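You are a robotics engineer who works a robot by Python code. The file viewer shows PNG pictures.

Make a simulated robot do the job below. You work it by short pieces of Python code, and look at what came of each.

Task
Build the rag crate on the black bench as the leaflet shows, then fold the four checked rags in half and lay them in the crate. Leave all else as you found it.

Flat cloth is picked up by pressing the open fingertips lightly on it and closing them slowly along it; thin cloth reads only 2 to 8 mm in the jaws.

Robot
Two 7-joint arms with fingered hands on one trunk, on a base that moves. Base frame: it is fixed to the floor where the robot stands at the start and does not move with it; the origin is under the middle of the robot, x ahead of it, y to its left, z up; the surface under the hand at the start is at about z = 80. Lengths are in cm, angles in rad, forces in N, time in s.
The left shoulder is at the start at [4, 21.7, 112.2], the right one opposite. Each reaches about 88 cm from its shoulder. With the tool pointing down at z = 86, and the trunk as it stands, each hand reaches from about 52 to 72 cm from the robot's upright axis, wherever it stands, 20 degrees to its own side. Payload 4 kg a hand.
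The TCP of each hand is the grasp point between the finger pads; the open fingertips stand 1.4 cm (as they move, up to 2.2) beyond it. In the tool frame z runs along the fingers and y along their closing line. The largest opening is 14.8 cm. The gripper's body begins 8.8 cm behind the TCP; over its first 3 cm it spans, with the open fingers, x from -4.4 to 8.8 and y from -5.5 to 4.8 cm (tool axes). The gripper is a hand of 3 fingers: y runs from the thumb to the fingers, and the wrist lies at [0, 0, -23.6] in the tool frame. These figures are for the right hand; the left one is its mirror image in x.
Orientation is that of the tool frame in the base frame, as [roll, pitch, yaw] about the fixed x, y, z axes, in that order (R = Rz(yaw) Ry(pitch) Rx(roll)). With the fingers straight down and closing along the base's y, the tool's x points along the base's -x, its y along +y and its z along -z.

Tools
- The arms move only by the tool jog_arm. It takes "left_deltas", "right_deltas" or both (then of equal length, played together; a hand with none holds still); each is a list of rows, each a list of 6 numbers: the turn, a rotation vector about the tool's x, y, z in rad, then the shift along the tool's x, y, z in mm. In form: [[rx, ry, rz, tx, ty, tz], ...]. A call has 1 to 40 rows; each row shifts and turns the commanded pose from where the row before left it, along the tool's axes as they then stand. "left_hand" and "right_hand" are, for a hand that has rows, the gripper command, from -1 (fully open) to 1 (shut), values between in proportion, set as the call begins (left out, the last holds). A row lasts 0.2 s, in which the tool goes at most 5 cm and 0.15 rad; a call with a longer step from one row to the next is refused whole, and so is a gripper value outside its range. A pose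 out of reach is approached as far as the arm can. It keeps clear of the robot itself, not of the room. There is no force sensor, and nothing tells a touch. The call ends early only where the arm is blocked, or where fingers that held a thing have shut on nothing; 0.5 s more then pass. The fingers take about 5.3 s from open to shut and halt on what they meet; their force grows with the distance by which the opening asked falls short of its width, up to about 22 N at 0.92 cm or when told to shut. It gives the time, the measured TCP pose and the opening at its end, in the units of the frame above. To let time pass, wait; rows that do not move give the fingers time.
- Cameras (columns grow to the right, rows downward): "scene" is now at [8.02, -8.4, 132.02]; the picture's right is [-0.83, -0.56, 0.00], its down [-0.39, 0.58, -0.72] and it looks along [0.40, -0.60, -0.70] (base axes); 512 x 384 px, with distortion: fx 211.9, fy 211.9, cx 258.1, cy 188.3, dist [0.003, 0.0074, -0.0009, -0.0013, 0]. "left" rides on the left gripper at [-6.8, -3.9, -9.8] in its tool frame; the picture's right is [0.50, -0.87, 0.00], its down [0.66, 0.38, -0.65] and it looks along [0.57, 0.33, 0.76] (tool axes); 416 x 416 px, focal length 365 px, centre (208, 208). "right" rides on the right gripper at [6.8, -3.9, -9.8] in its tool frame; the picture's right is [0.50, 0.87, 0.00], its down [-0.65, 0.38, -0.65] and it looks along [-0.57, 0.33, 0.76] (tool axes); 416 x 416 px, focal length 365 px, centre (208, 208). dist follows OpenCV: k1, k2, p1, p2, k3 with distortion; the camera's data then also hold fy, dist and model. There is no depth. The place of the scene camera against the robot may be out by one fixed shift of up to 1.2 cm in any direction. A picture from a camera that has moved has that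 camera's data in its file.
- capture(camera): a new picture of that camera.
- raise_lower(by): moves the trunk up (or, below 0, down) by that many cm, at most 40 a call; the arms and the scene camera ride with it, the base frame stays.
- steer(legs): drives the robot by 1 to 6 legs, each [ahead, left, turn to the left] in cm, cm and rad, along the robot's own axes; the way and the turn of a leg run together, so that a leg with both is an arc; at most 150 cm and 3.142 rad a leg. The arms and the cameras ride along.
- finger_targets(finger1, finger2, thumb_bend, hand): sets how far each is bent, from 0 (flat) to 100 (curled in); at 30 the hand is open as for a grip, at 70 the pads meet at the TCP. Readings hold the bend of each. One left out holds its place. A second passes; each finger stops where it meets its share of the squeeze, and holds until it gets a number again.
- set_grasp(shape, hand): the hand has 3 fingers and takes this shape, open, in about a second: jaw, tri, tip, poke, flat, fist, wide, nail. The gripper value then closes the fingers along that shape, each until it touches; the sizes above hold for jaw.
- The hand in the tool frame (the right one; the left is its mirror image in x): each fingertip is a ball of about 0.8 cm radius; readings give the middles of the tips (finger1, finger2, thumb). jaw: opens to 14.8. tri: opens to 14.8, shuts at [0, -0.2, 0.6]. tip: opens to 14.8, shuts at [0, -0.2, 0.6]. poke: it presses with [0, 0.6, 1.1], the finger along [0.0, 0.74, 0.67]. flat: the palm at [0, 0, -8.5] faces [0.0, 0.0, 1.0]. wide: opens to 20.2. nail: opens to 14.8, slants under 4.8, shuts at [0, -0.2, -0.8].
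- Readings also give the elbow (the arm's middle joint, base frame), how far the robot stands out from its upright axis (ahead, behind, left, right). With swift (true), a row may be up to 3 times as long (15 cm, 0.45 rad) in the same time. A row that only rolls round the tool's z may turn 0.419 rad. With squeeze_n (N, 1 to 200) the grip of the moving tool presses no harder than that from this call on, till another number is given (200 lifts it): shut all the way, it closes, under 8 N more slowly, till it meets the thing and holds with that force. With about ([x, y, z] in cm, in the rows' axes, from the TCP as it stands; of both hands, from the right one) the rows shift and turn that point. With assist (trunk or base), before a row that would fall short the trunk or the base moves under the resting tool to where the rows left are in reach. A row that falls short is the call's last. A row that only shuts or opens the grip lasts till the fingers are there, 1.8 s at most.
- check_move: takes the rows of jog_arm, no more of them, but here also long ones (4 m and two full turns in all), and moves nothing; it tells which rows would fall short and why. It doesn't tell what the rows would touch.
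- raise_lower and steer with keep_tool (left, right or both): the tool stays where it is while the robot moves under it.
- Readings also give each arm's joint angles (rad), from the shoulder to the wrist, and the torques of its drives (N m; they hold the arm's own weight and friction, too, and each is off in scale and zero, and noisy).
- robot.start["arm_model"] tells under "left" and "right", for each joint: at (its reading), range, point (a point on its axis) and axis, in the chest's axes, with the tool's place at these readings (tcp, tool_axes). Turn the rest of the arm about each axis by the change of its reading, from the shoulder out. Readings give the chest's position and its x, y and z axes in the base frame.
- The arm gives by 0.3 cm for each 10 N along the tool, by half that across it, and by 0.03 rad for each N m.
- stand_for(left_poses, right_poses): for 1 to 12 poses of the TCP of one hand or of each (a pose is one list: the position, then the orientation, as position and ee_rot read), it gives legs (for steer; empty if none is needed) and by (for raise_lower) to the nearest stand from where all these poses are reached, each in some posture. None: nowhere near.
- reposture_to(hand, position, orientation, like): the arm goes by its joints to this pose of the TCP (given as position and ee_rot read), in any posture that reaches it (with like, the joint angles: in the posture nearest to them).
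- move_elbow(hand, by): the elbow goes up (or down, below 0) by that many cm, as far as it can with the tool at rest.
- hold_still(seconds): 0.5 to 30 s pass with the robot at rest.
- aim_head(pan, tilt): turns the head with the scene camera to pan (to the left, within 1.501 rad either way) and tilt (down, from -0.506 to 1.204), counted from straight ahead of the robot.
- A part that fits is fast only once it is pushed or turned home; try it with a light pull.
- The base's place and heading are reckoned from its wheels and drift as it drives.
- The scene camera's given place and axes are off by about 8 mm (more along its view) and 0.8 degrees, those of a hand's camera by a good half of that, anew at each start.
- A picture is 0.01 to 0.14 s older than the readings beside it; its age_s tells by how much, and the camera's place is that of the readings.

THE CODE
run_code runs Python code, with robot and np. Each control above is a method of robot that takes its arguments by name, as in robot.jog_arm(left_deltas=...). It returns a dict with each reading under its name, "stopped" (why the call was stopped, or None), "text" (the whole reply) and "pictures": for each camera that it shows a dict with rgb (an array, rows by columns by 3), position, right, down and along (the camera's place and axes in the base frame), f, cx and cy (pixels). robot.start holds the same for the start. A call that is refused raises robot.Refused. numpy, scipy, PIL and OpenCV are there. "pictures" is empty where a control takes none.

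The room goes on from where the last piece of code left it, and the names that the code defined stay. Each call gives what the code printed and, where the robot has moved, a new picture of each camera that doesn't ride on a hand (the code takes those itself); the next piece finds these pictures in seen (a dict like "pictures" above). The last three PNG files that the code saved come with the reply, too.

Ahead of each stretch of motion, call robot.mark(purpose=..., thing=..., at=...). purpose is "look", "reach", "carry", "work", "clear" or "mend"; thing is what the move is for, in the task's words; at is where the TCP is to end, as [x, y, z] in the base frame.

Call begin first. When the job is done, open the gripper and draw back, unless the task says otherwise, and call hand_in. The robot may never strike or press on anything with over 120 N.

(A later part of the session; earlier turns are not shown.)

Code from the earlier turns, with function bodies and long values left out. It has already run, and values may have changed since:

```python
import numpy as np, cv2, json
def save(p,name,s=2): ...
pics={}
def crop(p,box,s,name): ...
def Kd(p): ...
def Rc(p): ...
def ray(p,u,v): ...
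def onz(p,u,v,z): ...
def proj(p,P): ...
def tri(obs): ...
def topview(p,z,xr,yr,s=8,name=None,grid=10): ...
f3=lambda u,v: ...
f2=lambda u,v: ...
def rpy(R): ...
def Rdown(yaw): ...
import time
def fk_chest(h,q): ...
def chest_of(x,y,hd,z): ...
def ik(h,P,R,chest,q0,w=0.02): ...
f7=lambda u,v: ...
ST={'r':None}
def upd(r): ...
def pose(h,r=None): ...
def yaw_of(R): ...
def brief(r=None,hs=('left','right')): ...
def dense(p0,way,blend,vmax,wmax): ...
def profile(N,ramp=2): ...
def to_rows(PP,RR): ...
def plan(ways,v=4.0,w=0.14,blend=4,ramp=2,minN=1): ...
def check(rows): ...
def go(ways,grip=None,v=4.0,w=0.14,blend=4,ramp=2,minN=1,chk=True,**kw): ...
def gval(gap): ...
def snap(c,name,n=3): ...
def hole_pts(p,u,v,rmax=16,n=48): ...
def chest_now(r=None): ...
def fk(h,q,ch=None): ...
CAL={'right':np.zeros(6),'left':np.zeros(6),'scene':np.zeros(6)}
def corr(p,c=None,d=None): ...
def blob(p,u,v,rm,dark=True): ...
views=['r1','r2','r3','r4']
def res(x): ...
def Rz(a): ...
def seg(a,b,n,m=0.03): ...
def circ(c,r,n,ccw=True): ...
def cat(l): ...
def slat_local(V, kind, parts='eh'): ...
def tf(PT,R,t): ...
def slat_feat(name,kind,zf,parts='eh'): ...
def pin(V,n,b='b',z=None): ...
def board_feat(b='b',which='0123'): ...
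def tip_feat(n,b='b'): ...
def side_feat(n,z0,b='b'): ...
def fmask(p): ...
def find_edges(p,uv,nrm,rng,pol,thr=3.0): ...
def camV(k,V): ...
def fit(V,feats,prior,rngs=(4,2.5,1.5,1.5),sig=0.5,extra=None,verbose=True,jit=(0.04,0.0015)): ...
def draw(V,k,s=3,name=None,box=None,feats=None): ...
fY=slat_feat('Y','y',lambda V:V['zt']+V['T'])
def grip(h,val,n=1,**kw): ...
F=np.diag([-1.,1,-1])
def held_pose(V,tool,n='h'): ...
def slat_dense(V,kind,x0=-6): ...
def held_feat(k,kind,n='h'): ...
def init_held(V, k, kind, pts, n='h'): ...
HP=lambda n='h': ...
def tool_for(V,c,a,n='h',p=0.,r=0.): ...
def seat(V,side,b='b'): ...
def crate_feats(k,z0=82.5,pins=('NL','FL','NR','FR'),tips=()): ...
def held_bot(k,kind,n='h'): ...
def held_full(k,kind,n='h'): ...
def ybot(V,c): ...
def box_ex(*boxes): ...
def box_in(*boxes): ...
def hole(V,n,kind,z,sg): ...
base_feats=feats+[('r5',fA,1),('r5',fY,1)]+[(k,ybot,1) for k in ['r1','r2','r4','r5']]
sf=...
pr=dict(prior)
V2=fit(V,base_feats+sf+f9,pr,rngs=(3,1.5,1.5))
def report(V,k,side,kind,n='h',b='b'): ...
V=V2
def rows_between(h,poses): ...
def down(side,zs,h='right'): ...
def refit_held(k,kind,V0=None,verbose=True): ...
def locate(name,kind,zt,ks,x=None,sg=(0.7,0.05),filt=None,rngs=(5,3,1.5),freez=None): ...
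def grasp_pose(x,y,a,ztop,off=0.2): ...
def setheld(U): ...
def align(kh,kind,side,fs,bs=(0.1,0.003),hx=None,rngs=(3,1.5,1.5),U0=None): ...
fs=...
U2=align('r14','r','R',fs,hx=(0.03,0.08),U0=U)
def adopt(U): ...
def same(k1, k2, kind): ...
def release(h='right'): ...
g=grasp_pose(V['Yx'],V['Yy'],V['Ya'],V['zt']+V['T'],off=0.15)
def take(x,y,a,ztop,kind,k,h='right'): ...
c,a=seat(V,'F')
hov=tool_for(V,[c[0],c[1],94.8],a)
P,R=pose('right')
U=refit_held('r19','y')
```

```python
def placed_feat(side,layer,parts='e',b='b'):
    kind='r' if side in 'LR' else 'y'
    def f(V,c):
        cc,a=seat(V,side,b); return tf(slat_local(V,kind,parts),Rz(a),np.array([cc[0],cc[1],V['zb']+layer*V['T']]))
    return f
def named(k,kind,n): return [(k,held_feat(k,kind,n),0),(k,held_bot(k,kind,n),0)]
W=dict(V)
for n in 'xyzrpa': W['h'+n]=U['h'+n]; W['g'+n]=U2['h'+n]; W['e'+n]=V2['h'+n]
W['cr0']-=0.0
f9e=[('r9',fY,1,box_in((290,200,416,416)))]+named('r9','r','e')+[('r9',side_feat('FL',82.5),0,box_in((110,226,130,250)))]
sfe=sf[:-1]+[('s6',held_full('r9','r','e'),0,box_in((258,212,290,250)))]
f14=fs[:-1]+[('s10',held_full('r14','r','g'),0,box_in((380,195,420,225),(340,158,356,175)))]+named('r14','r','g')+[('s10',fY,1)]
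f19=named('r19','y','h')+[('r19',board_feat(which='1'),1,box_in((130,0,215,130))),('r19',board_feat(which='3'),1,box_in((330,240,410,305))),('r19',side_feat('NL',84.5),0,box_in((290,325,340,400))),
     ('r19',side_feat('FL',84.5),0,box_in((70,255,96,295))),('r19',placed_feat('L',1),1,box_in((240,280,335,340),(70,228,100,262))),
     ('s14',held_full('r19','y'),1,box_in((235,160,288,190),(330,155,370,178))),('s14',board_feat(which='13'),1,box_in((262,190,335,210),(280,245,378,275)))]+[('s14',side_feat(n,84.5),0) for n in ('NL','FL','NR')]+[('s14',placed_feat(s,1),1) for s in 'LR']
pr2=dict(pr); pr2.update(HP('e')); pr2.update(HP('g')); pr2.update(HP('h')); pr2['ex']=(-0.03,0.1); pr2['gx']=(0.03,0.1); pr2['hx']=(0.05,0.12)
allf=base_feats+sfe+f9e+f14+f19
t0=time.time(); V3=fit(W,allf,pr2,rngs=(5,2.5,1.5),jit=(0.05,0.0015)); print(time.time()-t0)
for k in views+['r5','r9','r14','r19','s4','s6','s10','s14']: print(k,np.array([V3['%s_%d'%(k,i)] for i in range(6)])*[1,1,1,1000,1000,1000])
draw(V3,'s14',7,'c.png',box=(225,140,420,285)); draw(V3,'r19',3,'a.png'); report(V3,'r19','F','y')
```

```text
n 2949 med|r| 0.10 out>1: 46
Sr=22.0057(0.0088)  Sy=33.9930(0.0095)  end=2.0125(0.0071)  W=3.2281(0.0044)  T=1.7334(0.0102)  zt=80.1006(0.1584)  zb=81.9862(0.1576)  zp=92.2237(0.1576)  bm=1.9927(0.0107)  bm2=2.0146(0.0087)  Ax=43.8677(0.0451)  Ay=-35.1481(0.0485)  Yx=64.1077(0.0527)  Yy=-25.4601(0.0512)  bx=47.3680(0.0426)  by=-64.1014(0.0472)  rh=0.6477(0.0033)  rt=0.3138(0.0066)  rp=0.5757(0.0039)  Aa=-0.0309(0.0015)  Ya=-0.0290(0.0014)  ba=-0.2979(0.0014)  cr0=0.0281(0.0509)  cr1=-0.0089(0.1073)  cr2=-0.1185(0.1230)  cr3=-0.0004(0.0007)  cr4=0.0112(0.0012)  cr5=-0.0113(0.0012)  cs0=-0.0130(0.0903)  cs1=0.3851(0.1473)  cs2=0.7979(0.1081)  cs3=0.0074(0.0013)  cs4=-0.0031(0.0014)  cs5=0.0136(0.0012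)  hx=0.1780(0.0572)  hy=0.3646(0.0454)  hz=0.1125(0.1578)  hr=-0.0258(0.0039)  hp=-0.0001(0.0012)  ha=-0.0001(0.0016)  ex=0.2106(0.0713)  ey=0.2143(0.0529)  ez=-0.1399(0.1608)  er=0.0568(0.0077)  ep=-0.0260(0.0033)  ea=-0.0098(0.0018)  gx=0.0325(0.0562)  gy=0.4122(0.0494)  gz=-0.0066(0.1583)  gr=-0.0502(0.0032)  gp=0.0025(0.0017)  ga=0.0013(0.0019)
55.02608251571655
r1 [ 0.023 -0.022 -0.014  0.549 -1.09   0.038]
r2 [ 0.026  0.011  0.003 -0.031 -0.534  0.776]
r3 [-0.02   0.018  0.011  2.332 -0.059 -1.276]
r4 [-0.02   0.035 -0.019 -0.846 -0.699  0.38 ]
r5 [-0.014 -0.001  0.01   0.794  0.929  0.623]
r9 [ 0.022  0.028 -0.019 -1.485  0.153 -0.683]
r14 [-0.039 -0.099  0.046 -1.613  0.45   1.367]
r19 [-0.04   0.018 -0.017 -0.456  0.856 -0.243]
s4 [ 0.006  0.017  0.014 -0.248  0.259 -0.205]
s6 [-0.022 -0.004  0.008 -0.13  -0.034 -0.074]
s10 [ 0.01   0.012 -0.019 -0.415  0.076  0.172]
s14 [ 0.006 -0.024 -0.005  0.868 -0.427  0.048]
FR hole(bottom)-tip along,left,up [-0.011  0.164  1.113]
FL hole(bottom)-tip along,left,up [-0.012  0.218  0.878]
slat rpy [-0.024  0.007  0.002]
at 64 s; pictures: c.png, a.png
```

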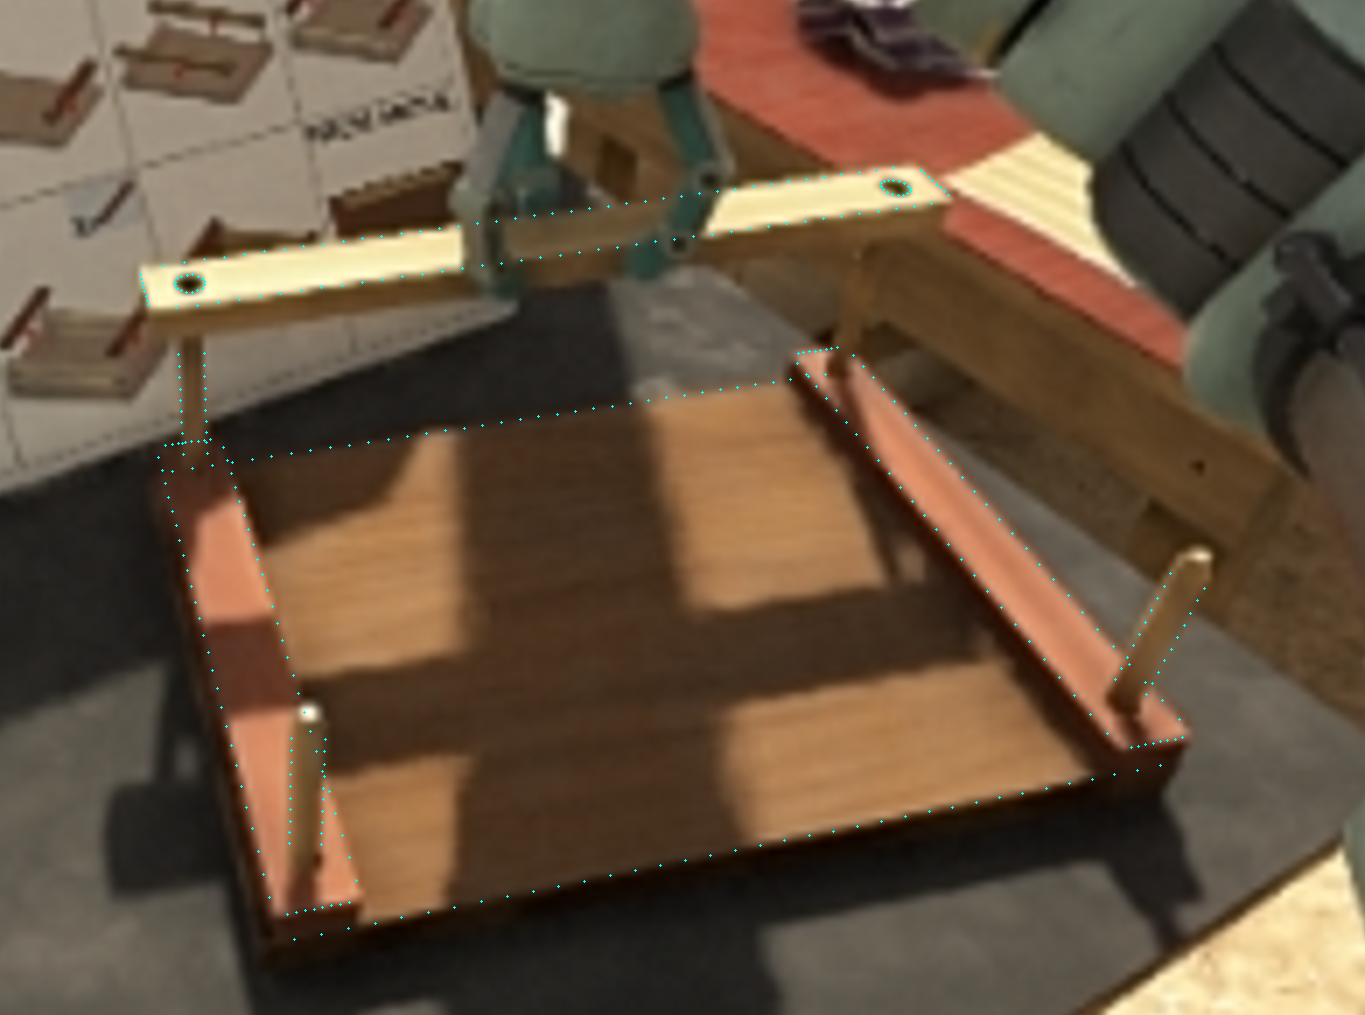

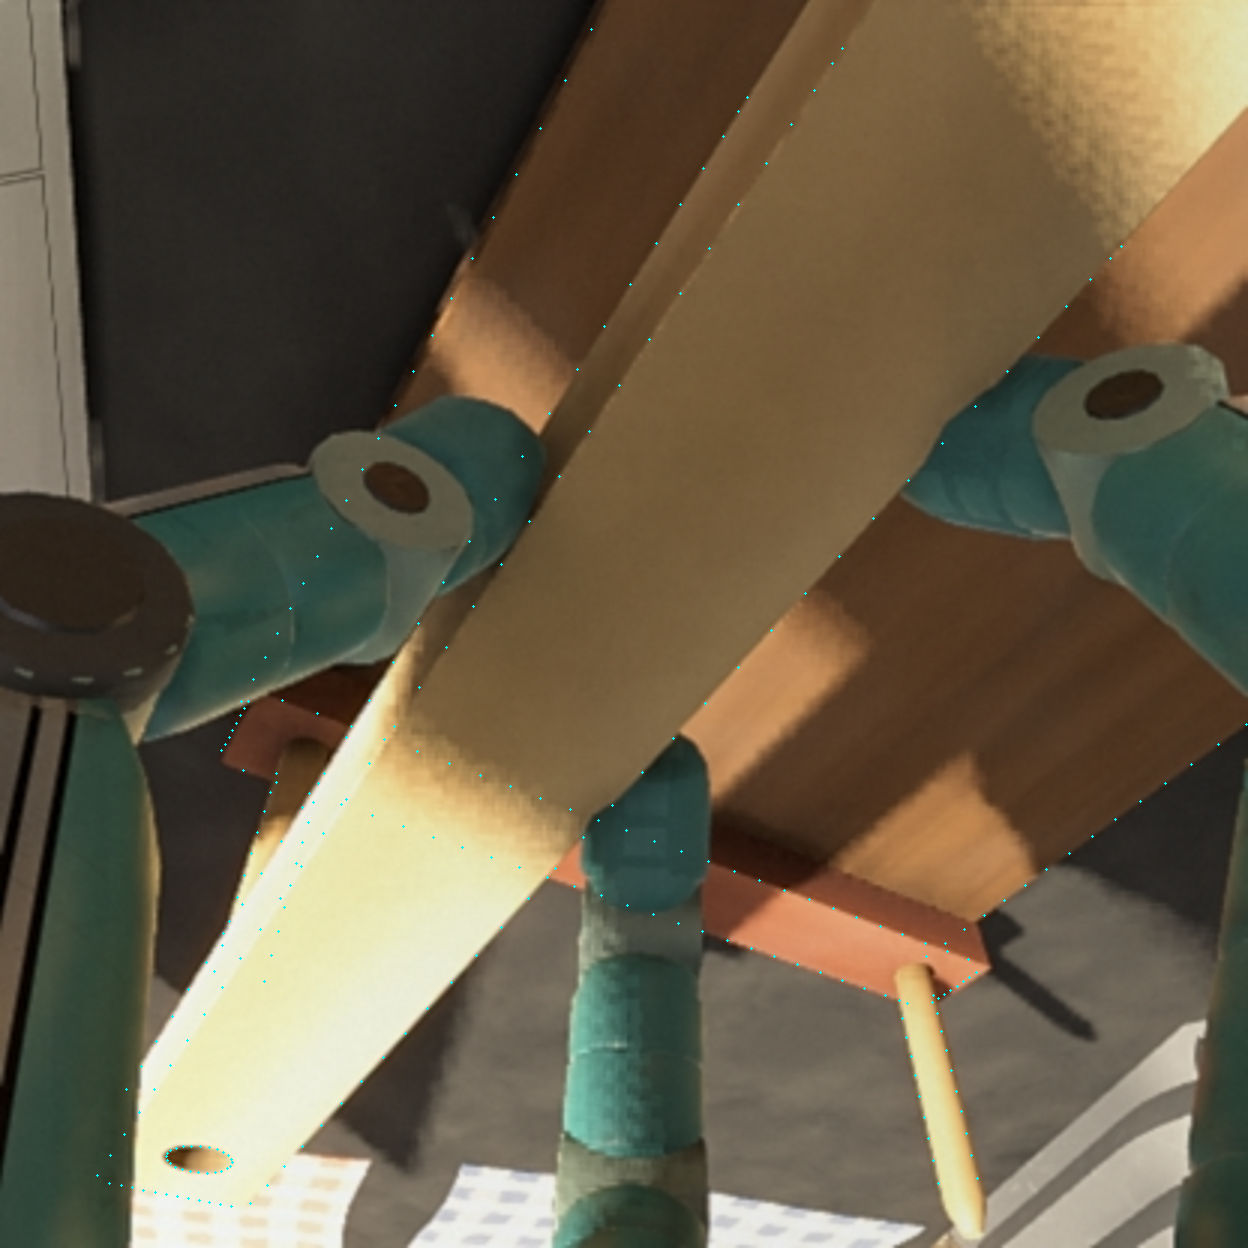

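```python
V=V3; CAL['right']=np.array([V['cr%d'%i] for i in range(6)]); CAL['scene']=np.array([V['cs%d'%i] for i in range(6)])
cnt=[20]
def nk(c): cnt[0]+=1; k=c[0]+str(cnt[0]); snap(c,k); return k
def insert(side,layer,kh,kind):
    zf=V['zb']+layer*V['T']+0.03; t0=pics[kh]['state']['right_joint torques']
    down(side,[94.7,94.6,94.3,93.9,93.4,92.9,92.5])
    k=nk('right'); d=same(kh,k,kind); print(ST['r']['right_joint torques'],t0)
    if abs(d[2])<0.12 and abs(d[4])<0.012:
        n=max(2,int(np.ceil((92.5-zf)/0.9))+1); fr=profile(n,1)[0][1:]
        down(side,list(92.5+(zf-92.5)*fr)+[zf])
        k=nk('right'); d=same(kh,k,kind); print(ST['r']['right_joint torques'])
    else: print('NOT LOWERED')
    ks=nk('scene'); save(pics[k],'a.png'); crop(pics[ks],(225,140,420,285),7,'c.png'); return k,ks
insert('F',2,'r19','y')
```

```text
t 65.6 stopped None base [2.66, -22.27, 0.001] chest [3.01, -22.17, 111.75] out [62.0, 28.0, 51.0, 56.0]
  right [ 58.23 -67.63  92.37] yaw 1.274 z-axis [-0.028  0.009 -1.   ] gap 3.81 bend [53.0, 53.0, 65.0] 
    tips [[3.26, 2.32, 0.45], [-3.17, 2.28, 0.48], [-0.03, -1.89, 0.73]] q [1.405, 0.89, -1.077, 1.159, 2.246, -2.403, -1.719] elbow [31.5, -70.4, 109.1]
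change in hand [-0.052  0.001  0.018  0.002 -0.001 -0.002]
[21.95, 2.19, 7.64, 3.76, -0.27, -0.19, -0.02] [22.72, 2.09, 7.21, 3.19, 0.02, -0.18, -0.03]
t 68.0 stopped None base [2.65, -22.27, 0.001] chest [2.98, -22.14, 111.75] out [62.0, 28.0, 51.0, 56.0]
  right [ 58.16 -67.57  85.44] yaw 1.275 z-axis [-0.02   0.004 -1.   ] gap 3.81 bend [53.0, 53.0, 65.0] 
    tips [[3.19, 2.5, 0.5], [-3.17, 2.28, 0.48], [0.0, -1.81, 0.67]] q [1.227, 0.887, -0.995, 1.182, 2.051, -2.225, -1.847] elbow [30.7, -70.4, 104.9]
change in hand [-0.05   0.015  0.05   0.    -0.002 -0.   ]
[19.73, 5.86, 6.49, 3.93, 0.07, -0.04, -0.01]
at 68 s; pictures: scene, a.png, c.png
```

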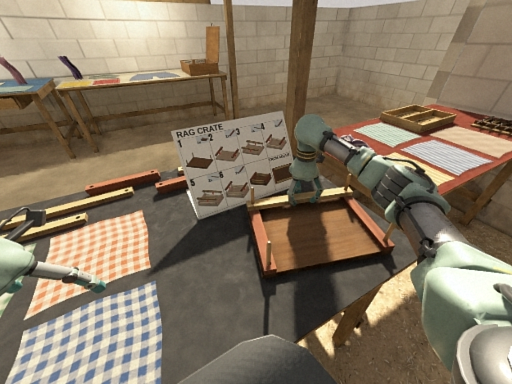

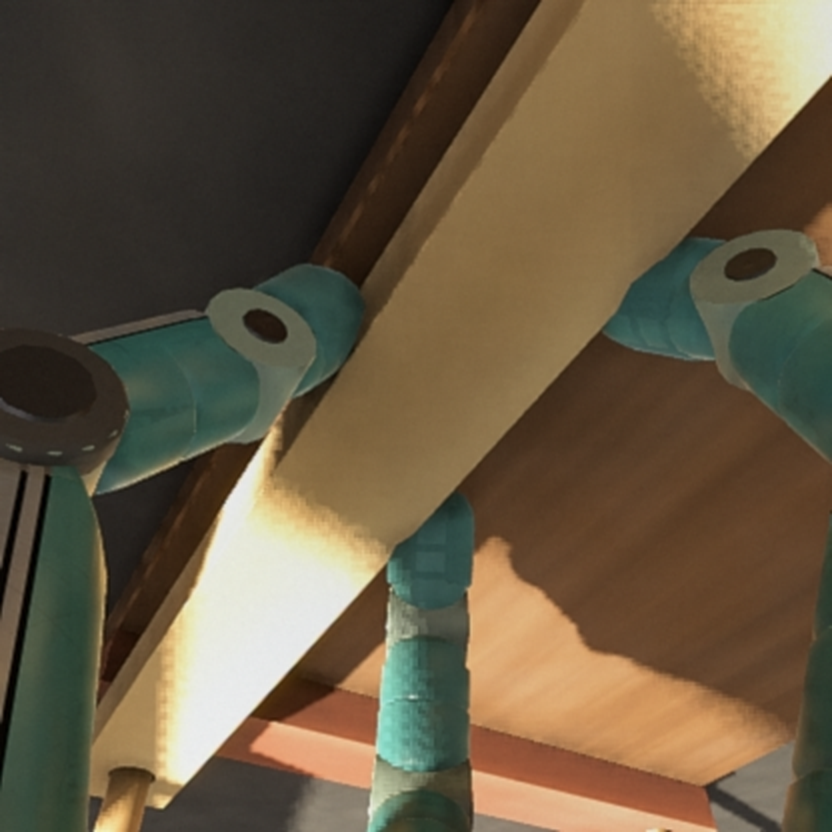

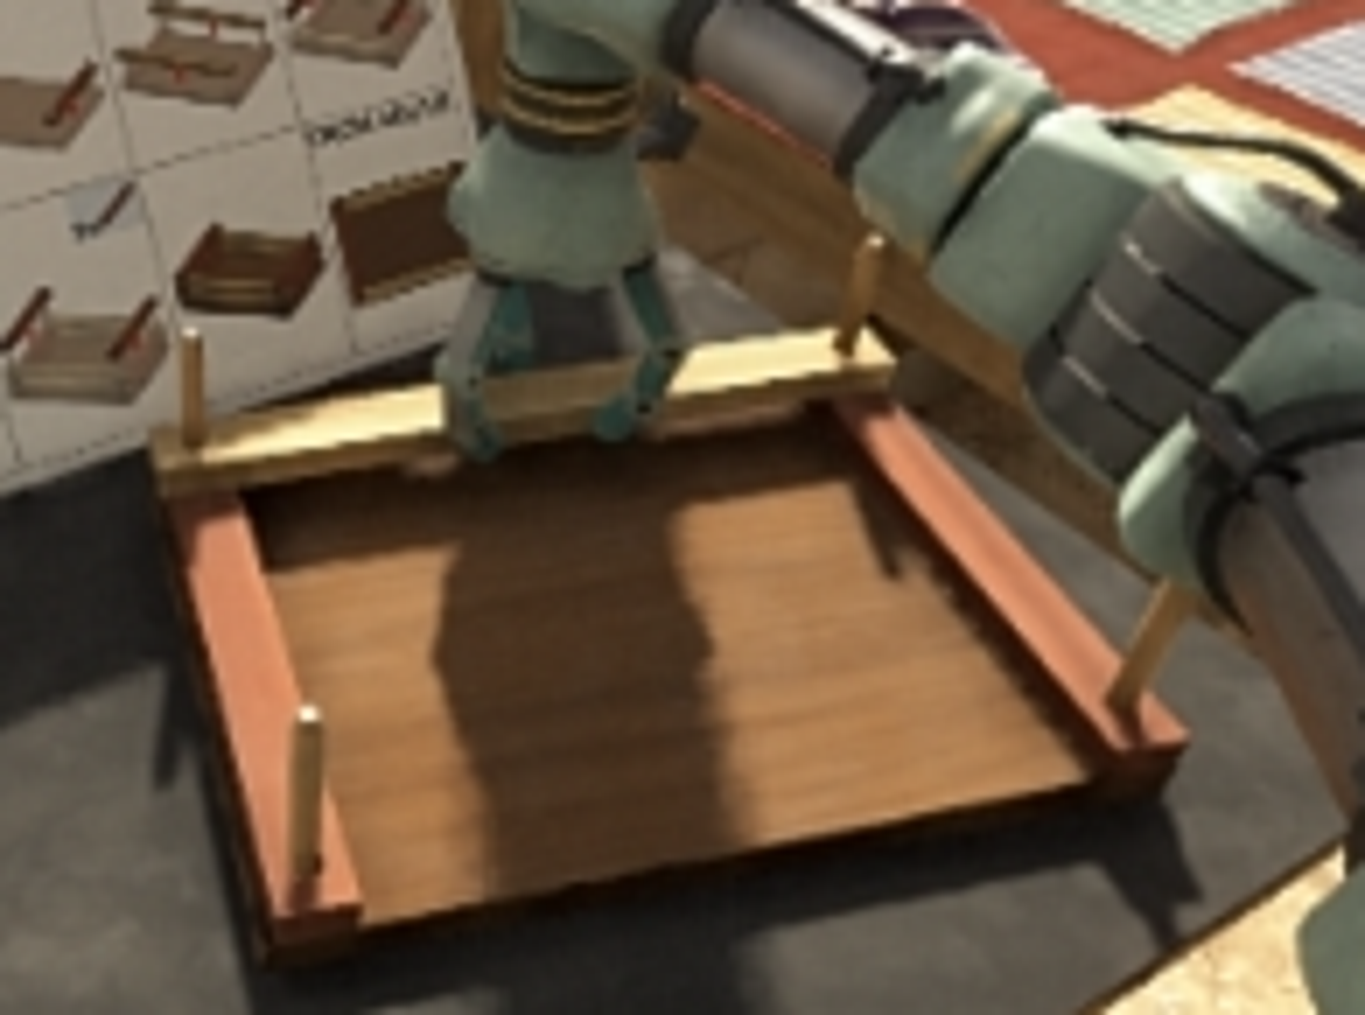

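```python
robot.mark(purpose='clear',thing='yellow slat',at=[44,-42,101])
release()
P,R=pose('right'); c,a=seat(V,'F')
go({'right':[(P+Rz(a)@[0,0.4,0.8],R),(P+Rz(a)@[0,0.6,11],Rdown(a)),([44,-42,101],Rdown(1.45))]},v=4.5,w=0.1,blend=[0.4,6,0]); brief()
k=nk('scene'); kr=nk('right'); print(k,kr); crop(pics[k],(225,140,420,285),6,'c.png')
robot.mark(purpose='look',thing='way round the black bench',at=[44,-42,101])
upd(robot.aim_head(pan=0.55,tilt=0.62)); k=nk('scene'); print(k); save(pics[k],'a.png',3)
```

```text
t 72.5 stopped None base [2.66, -22.27, 0.001] chest [2.97, -22.08, 111.67] out [52.0, 28.0, 51.0, 52.0]
  left [44.78 -3.96 97.52] yaw 0.002 z-axis [-0.     0.002 -1.   ] gap 14.8 bend [30.0, 30.0, 30.0] 
    tips [[-7.05, 4.08, 0.59], [7.1, 4.1, 0.58], [0.07, -8.18, 0.56]] q [1.95, 0.733, -1.745, 2.053, -1.868, 1.834, -0.862] elbow [33.7, 21.9, 122.0]
  right [ 44.18 -41.96 100.98] yaw 1.444 z-axis [-0.     0.003 -1.   ] gap 7.17 bend [43.0, 43.0, 52.0] 
    tips [[4.95, 2.88, 0.49], [-4.95, 2.9, 0.63], [-0.01, -4.25, 0.6]] q [1.763, 0.78, -1.374, 2.044, 2.658, -2.253, -0.894] elbow [34.0, -67.3, 117.7]
s24 r25
s26
at 74 s; pictures: scene, c.png, a.png
```

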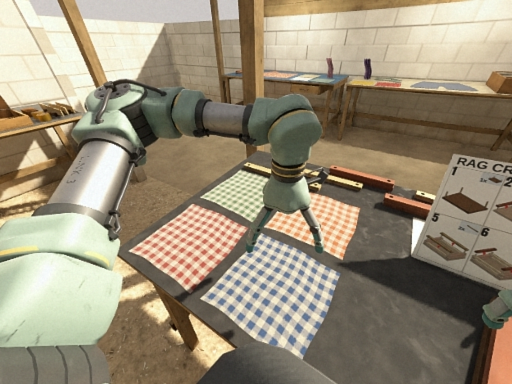

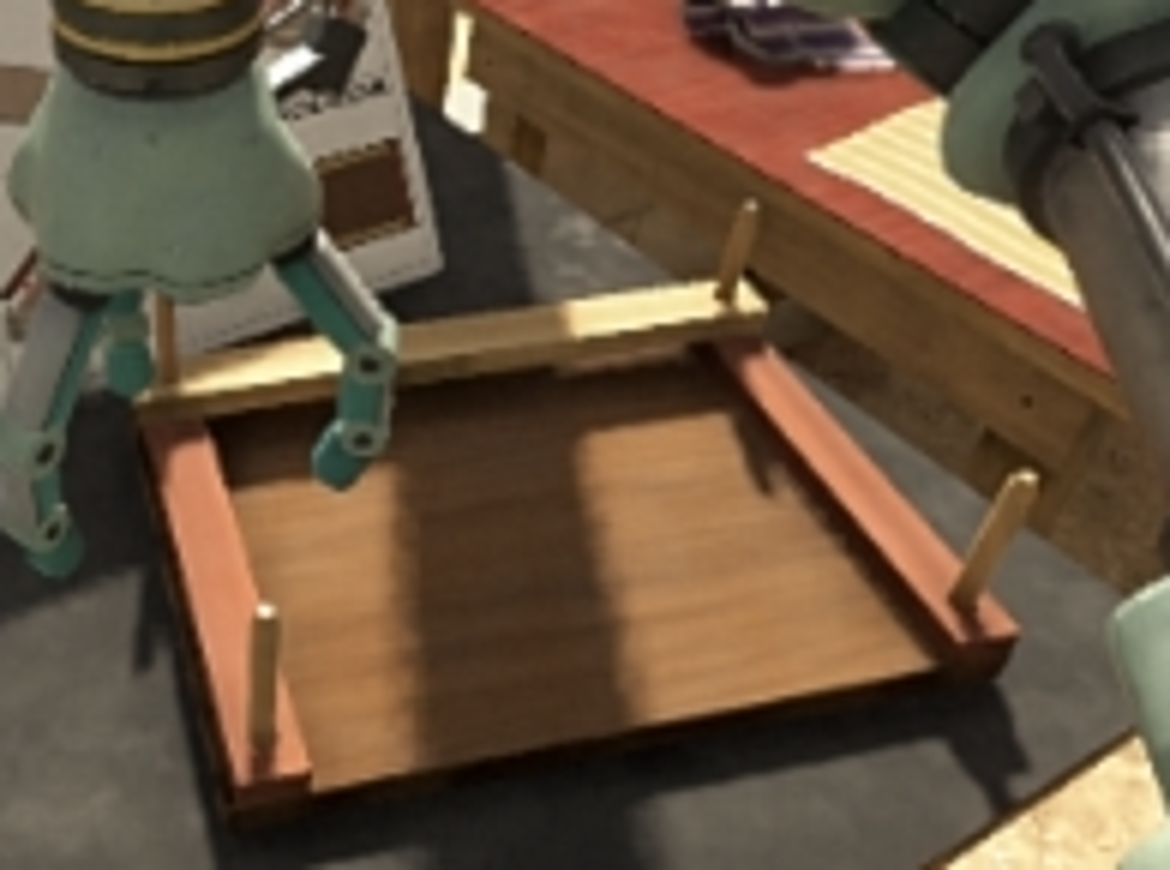

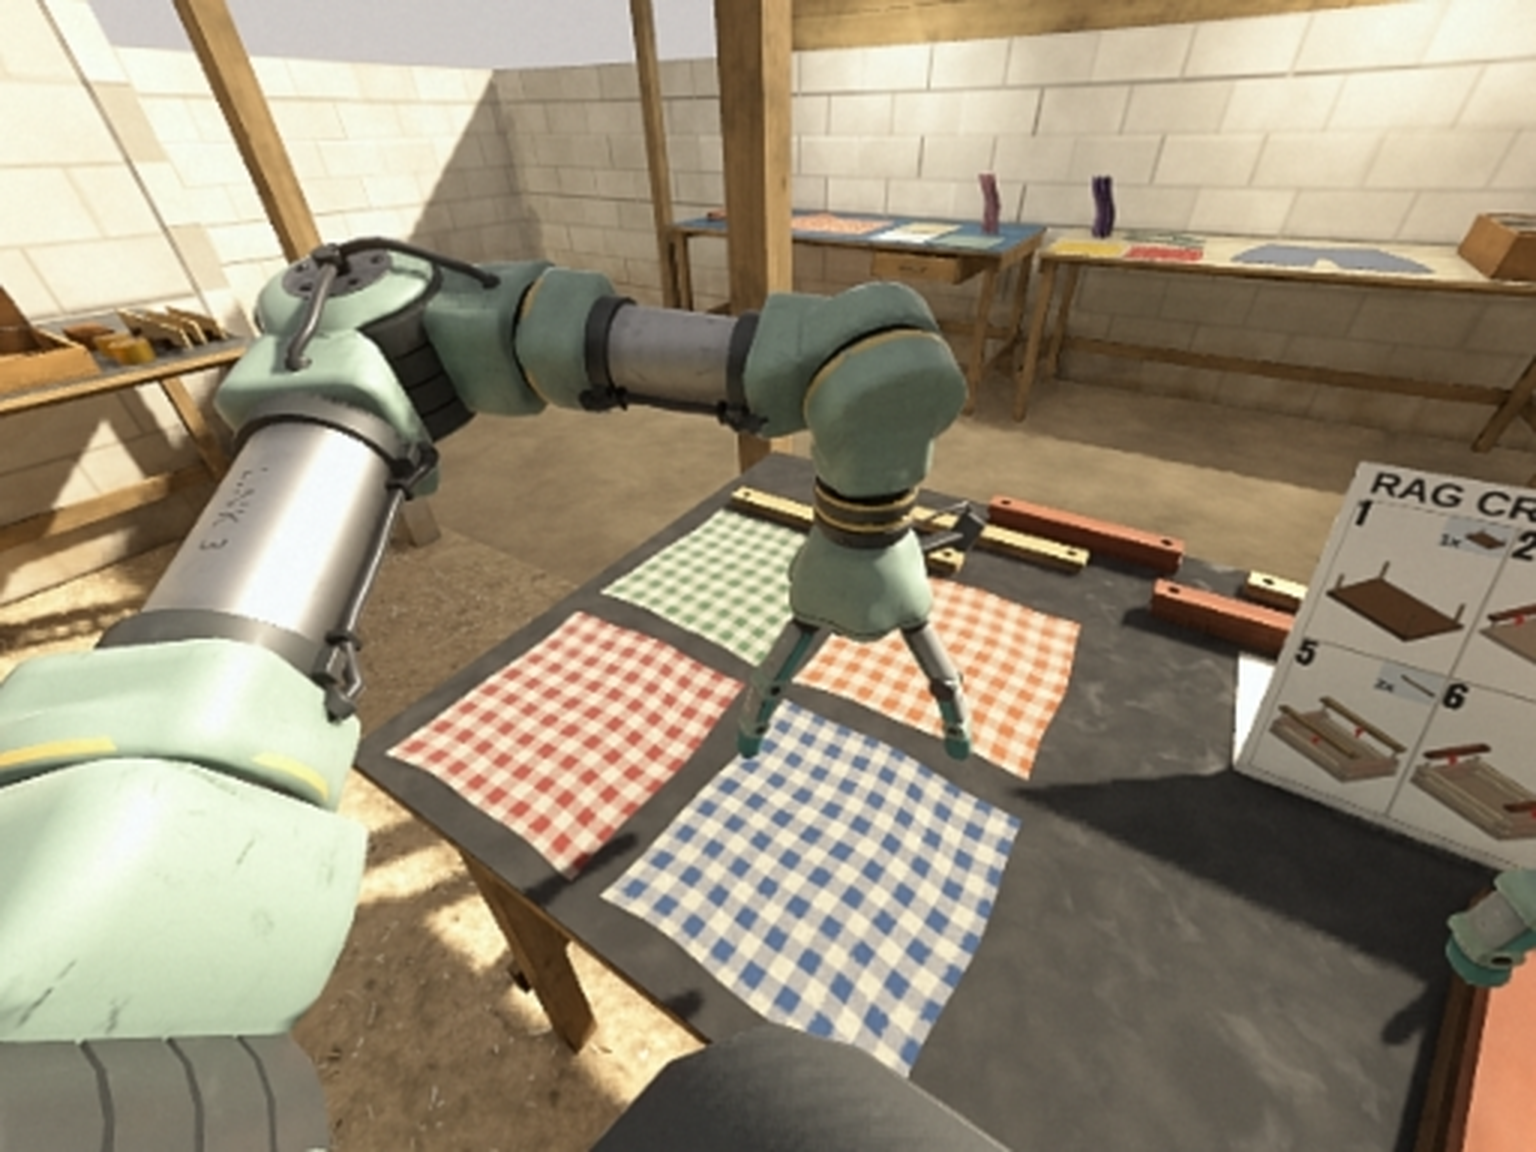

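```python
brief()
a1=corr(pics['s1']); a2=corr(pics['s26']); a3=corr(pics['s2'])
def hit(pa,ua,pb,ub):
    ra=ray(pa,*f3(*ua))[:2]; rb=ray(pb,*f3(*ub))[:2]
    t=np.linalg.solve(np.stack([ra,-rb],1),pb['position'][:2]-pa['position'][:2]); return pa['position'][:2]+t[0]*ra
print('post left edge',hit(a1,(455,100),a2,(722,150)),'right edge',hit(a1,(537,90),a2,(792,150)),'mid edge',hit(a1,(508,100),a2,(764,150)))
print('second post foot',onz(a2,*f3(425,545),0),'leg',onz(a2,*f3(580,1050),0))
for n,uv in dict(FLc=(772,453),NLc=(357,765),far=(1240,565),near=(705,1043)).items(): print(n,onz(a2,*f3(*uv),80.1))
print('s1 corners',onz(a1,*f3(597,390),80.1),onz(a1,*f3(252,906),80.1),onz(a1,*f3(1050,405),80.1))
print('s10 NR corner',onz(corr(pics['s10']),*f3(1281,755),80.1))
print('left table',[onz(a2,*f3(*uv),80) for uv in [(0,405),(250,345)]],onz(a2,*f3(225,480),0))
for n,uv,z in [('B1',(1003,503),83.55),('B2',(1168,543),83.55),('C1',(1172,590),83.55),('Y4',(1268,581),81.83),('Y3r',(1071,553),81.83),('Y2l',(749,494),81.83)]: print(n,onz(a2,*f3(*uv),z))
topview(a2,0,(-40,400),(-150,330),2,'a.png',50);
```

```text
t 74.2 stopped None base [2.66, -22.27, 0.001] chest [2.97, -22.07, 111.67] out [52.0, 28.0, 51.0, 52.0]
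  left [44.79 -3.96 97.52] yaw 0.002 z-axis [-0.     0.002 -1.   ] gap 14.8 bend [30.0, 30.0, 30.0] 
    tips [[-7.05, 4.08, 0.59], [7.1, 4.1, 0.58], [0.07, -8.18, 0.56]] q [1.95, 0.733, -1.745, 2.053, -1.868, 1.834, -0.862] elbow [33.7, 21.9, 122.0]
  right [ 44.22 -42.   100.95] yaw 1.444 z-axis [-0.     0.003 -1.   ] gap 7.17 bend [43.0, 43.0, 52.0] 
    tips [[4.95, 2.88, 0.49], [-4.95, 2.9, 0.63], [-0.01, -4.25, 0.6]] q [1.761, 0.78, -1.372, 2.044, 2.656, -2.255, -0.894] elbow [34.0, -67.3, 117.7]
post left edge [111.119  51.935] right edge [118.224  43.506] mid edge [114.162  46.159]
second post foot [118.189 205.377   0.   ] leg [31.779 36.114  0.   ]
FLc [108.565  42.363  80.1  ]
NLc [27.06  40.824 80.1  ]
far [109.706 -33.517  80.1  ]
near [25.994 -2.752 80.1  ]
s1 corners [109.109  40.83   80.1  ] [27.022 42.448 80.1  ] [108.948 -34.01   80.1  ]
s10 NR corner [ 24.611 -87.561  80.1  ]
left table [array([ 43.709, 205.02 ,  80.   ]), array([ 95.637, 209.323,  80.   ])] [106.276 332.561   0.   ]
B1 [104.614  -1.501  83.55 ]
B2 [104.625 -23.956  83.55 ]
C1 [ 93.159 -25.318  83.55 ]
Y4 [104.172 -36.059  81.83 ]
Y3r [ 98.399 -12.91   81.83 ]
Y2l [90.365 35.615 81.83 ]
at 74 s; pictures: a.png
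```

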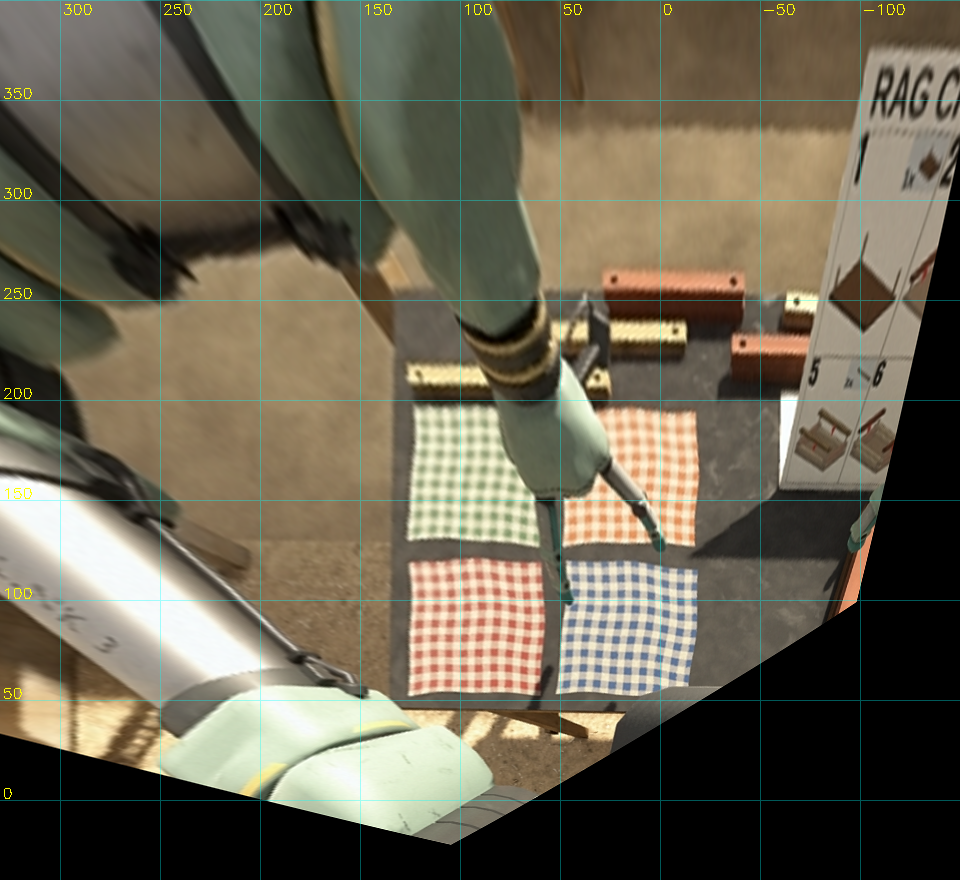

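```python
print('right post',hit(corr(pics['s2']),(975,100),corr(pics['s10']),(875,100)),hit(corr(pics['s2']),(1035,100),corr(pics['s10']),(940,100)))
robot.mark(purpose='reach',thing='slats at the far edge of the black bench',at=[105,103,101])
r=upd(robot.steer(legs=[[-6,92,0],[68,54,0]])); brief()
r=upd(robot.aim_head(pan=-0.6,tilt=0.62)); k=nk('scene'); print(k); save(pics[k],'a.png',3)
```

```text
right post [109.336 -96.439] [ 103.26  -103.566]
t 83.6 stopped None base [61.49, 122.98, 0.012] chest [62.25, 122.98, 111.66] out [52.0, 28.0, 51.0, 52.0]
  left [103.87 141.56  97.47] yaw 0.013 z-axis [-0.002  0.002 -1.   ] gap 14.8 bend [30.0, 30.0, 30.0] 
    tips [[-7.05, 4.08, 0.59], [7.1, 4.1, 0.58], [0.07, -8.18, 0.56]] q [1.95, 0.733, -1.747, 2.051, -1.868, 1.834, -0.864] elbow [92.4, 167.2, 122.0]
  right [103.72 103.51 100.92] yaw 1.456 z-axis [-0.002  0.    -1.   ] gap 7.17 bend [43.0, 43.0, 52.0] 
    tips [[4.95, 2.88, 0.49], [-4.95, 2.9, 0.63], [-0.01, -4.25, 0.6]] q [1.763, 0.778, -1.375, 2.04, 2.658, -2.257, -0.894] elbow [93.7, 78.1, 117.7]
s27
at 85 s; pictures: scene, a.png
```

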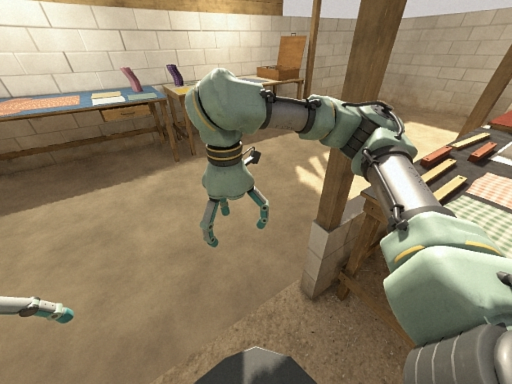

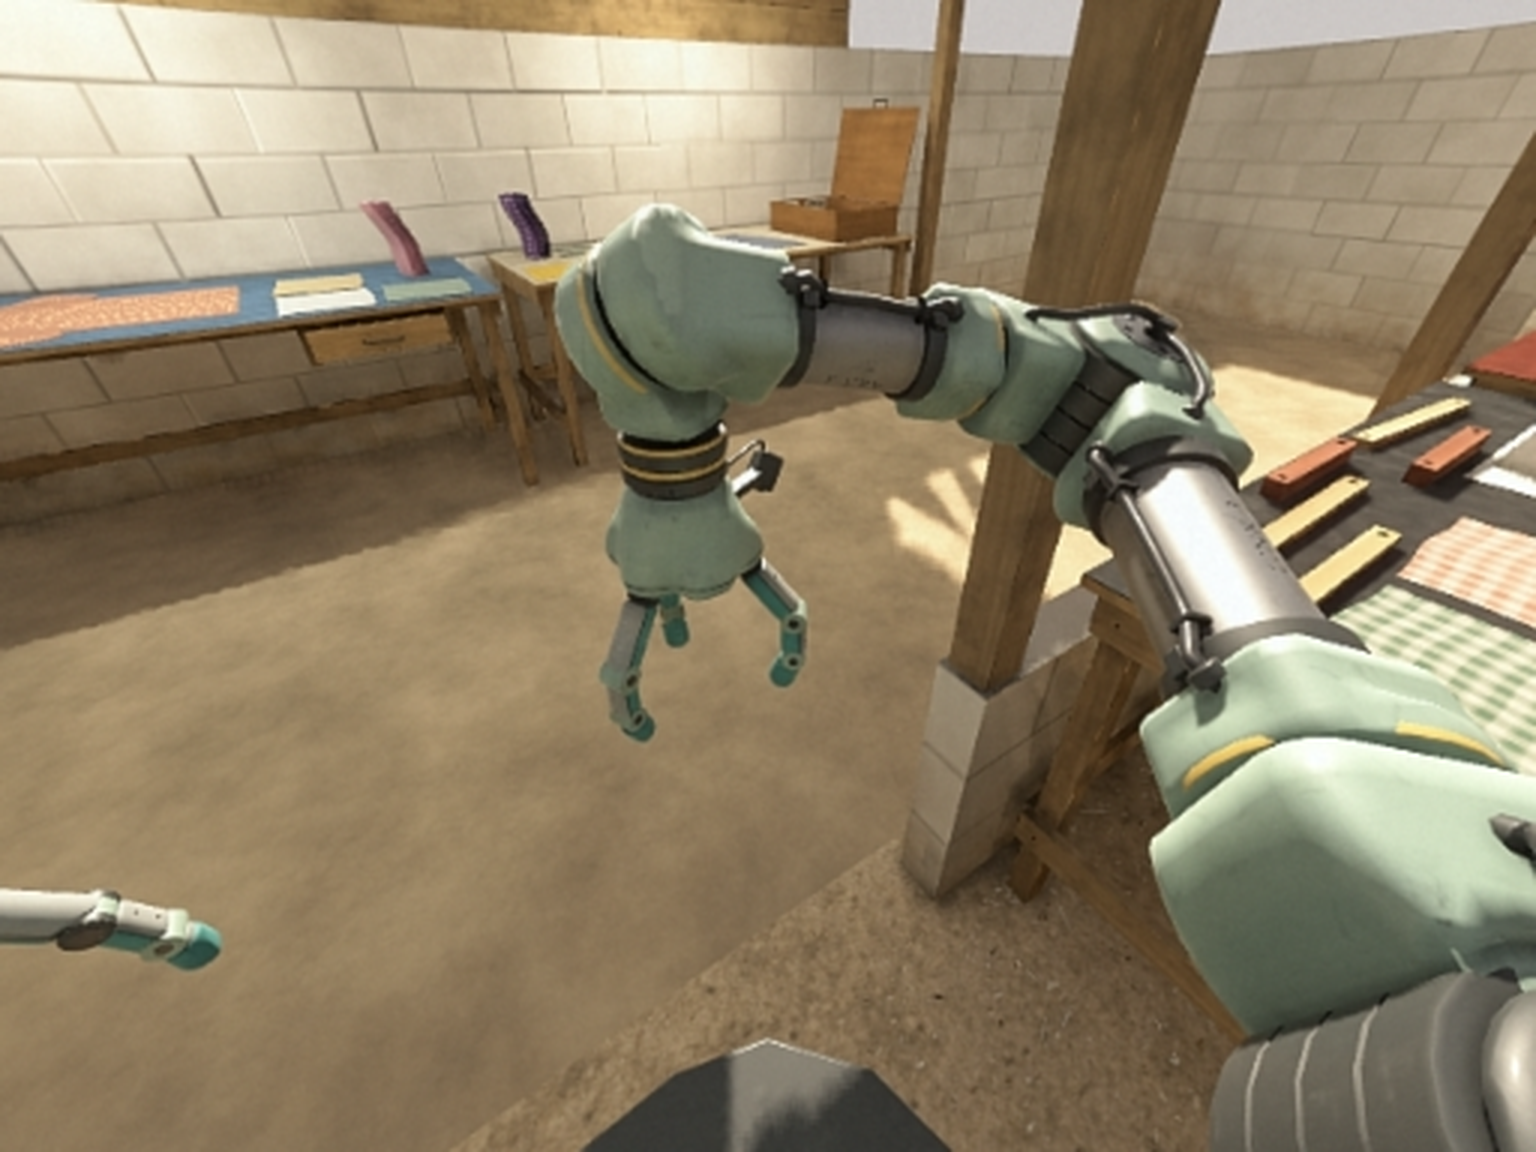

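```python
a4=corr(pics['s27'])
w1=onz(a4,*f3(937,897),0); w2=onz(a4,*f3(903,865),0); print('wall foot',w1,w2,'leg',onz(a4,*f3(1025,900),0))
for z in (55,60,65): print(z,onz(a4,*f3(988,697),z),onz(a4,*f3(940,660),z),onz(a4,*f3(1085,640),z),onz(a4,*f3(1075,588),z))
print('bench corner',onz(a4,*f3(1083,577),80.1))
for n,uv,z in [('B1',(1281,478),83.55),('B2',(1342,442),83.55),('C1',(1427,461),83.55),('C2',(1476,429),83.55),('Y4a',(1369,435),81.83),('Y4b',(1459,402),81.83),('Y3r',(1353,482),81.83),('Y2r',(1385,533),81.83)]: print(n,onz(a4,*f3(*uv),z))
def P6(P,yaw): return [float(x) for x in P]+[float(x) for x in rpy(Rdown(yaw))]
for poses in ([P6([103.5,-12.7,82],-1.57)],[P6([103.5,-12.7,82],-1.57),P6([76,-25,82],3.14)],[P6([97.5,4,82],-1.57)],[P6([88.5,18.5,82],-1.57)]):
    print(robot.stand_for(right_poses=poses)['text'],robot.stand_for(left_poses=poses)['text'])
```

```text
wall foot [111.708  52.263   0.   ] [120.734  53.286   0.   ] leg [101.096  37.782   0.   ]
55 [114.184  48.653  55.   ] [124.704  48.736  55.   ] [113.589  23.65   55.   ] [124.01   11.669  55.   ]
60 [111.551  53.063  60.   ] [121.391  53.141  60.   ] [110.995  29.678  60.   ] [120.742  18.471  60.   ]
65 [108.919  57.473  65.   ] [118.078  57.545  65.   ] [108.401  35.705  65.   ] [117.474  25.273  65.   ]
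bench corner [108.506  42.741  80.1  ]
B1 [104.441  -2.007  83.55 ]
B2 [104.701 -25.286  83.55 ]
C1 [ 93.588 -27.509  83.55 ]
C2 [ 93.421 -50.105  83.55 ]
Y4a [104.272 -37.707  81.83 ]
Y4b [100.553 -70.706  81.83 ]
Y3r [ 98.225 -13.927  81.83 ]
Y2r [89.201  0.478 81.83 ]
legs: [[90.0, -97.5, 0.0], [0.0, 0.0, -0.262]]
by: 0.0 legs: [[90.0, -112.5, 0.0], [0.0, 0.0, 1.047]]
by: 0.0
legs: [[90.0, -120.0, 0.0], [0.0, 0.0, -1.571]]
by: 0.0 legs: None
by: None
legs: [[7.5, -52.5, 0.0]]
by: 0.0 legs: [[90.0, -105.0, 0.0], [0.0, 0.0, 1.047]]
by: 0.0
legs: [[0.0, -37.5, 0.0]]
by: 0.0 legs: [[7.5, -52.5, 0.0], [0.0, 0.0, -1.571]]
by: 0.0
at 85 s; pictures: scene
```

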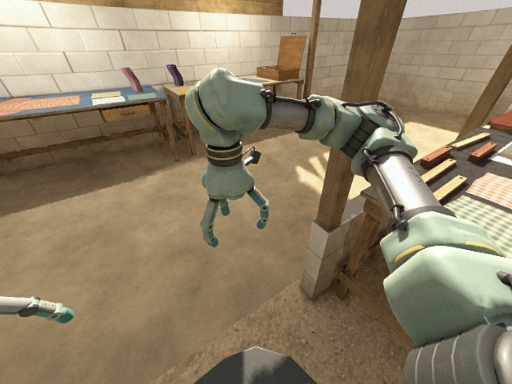

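```python
def base(): return np.array(ST['r']['robot x, y, heading'],float)
def leg_to(a,b):
    th=(b[2]-a[2]+np.pi)%(2*np.pi)-np.pi; d=(Rz(-a[2])@[b[0]-a[0],b[1]-a[1],0])[:2]
    if abs(th)<1e-4: return [float(d[0]),float(d[1]),0.]
    A=np.array([[np.sin(th),-(1-np.cos(th))],[1-np.cos(th),np.sin(th)]])/th; v=np.linalg.solve(A,d); return [float(v[0]),float(v[1]),float(th)]
def drive(pts,**kw):
    a=base(); legs=[]
    for b in pts: legs.append(leg_to(a,b)); a=np.array(b,float)
    print(np.array(legs)); r=upd(robot.steer(legs=legs,**kw)); return r
robot.mark(purpose='reach',thing='slats at the far edge of the black bench',at=[130,-32,101])
drive([(125,123,0),(186,62,-1.571),(186,20,-1.571),(172,-12,-2.1)]); brief()
r=upd(robot.aim_head(pan=-0.85,tilt=0.65)); k=nk('scene'); print(k); save(pics[k],'a.png',3); k=nk('right'); print(k); save(pics[k],'b.png')
```

```text
[[63.509 -0.351 -0.012]
 [95.821  0.01  -1.571]
 [42.     0.009  0.   ]
 [34.954 -5.201 -0.529]]
t 100.7 stopped None base [164.63, -10.16, -2.138] chest [164.32, -9.95, 111.82] out [52.0, 28.0, 51.0, 52.0]
  left [157.2  -55.2   97.62] yaw -2.133 z-axis [ 0.002  0.001 -1.   ] gap 14.8 bend [30.0, 30.0, 30.0] 
    tips [[-7.05, 4.08, 0.59], [7.1, 4.1, 0.58], [0.07, -8.18, 0.56]] q [1.946, 0.73, -1.749, 2.042, -1.869, 1.834, -0.869] elbow [184.9, -59.6, 122.0]
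  right [125.33 -34.41 101.08] yaw -0.690 z-axis [ 0.001  0.001 -1.   ] gap 7.17 bend [43.0, 43.0, 52.0] 
    tips [[4.95, 2.88, 0.49], [-4.95, 2.9, 0.63], [-0.01, -4.25, 0.6]] q [1.759, 0.775, -1.375, 2.033, 2.656, -2.258, -0.899] elbow [109.5, -12.4, 117.6]
s28
r29
at 102 s; pictures: scene, a.png, b.png
```

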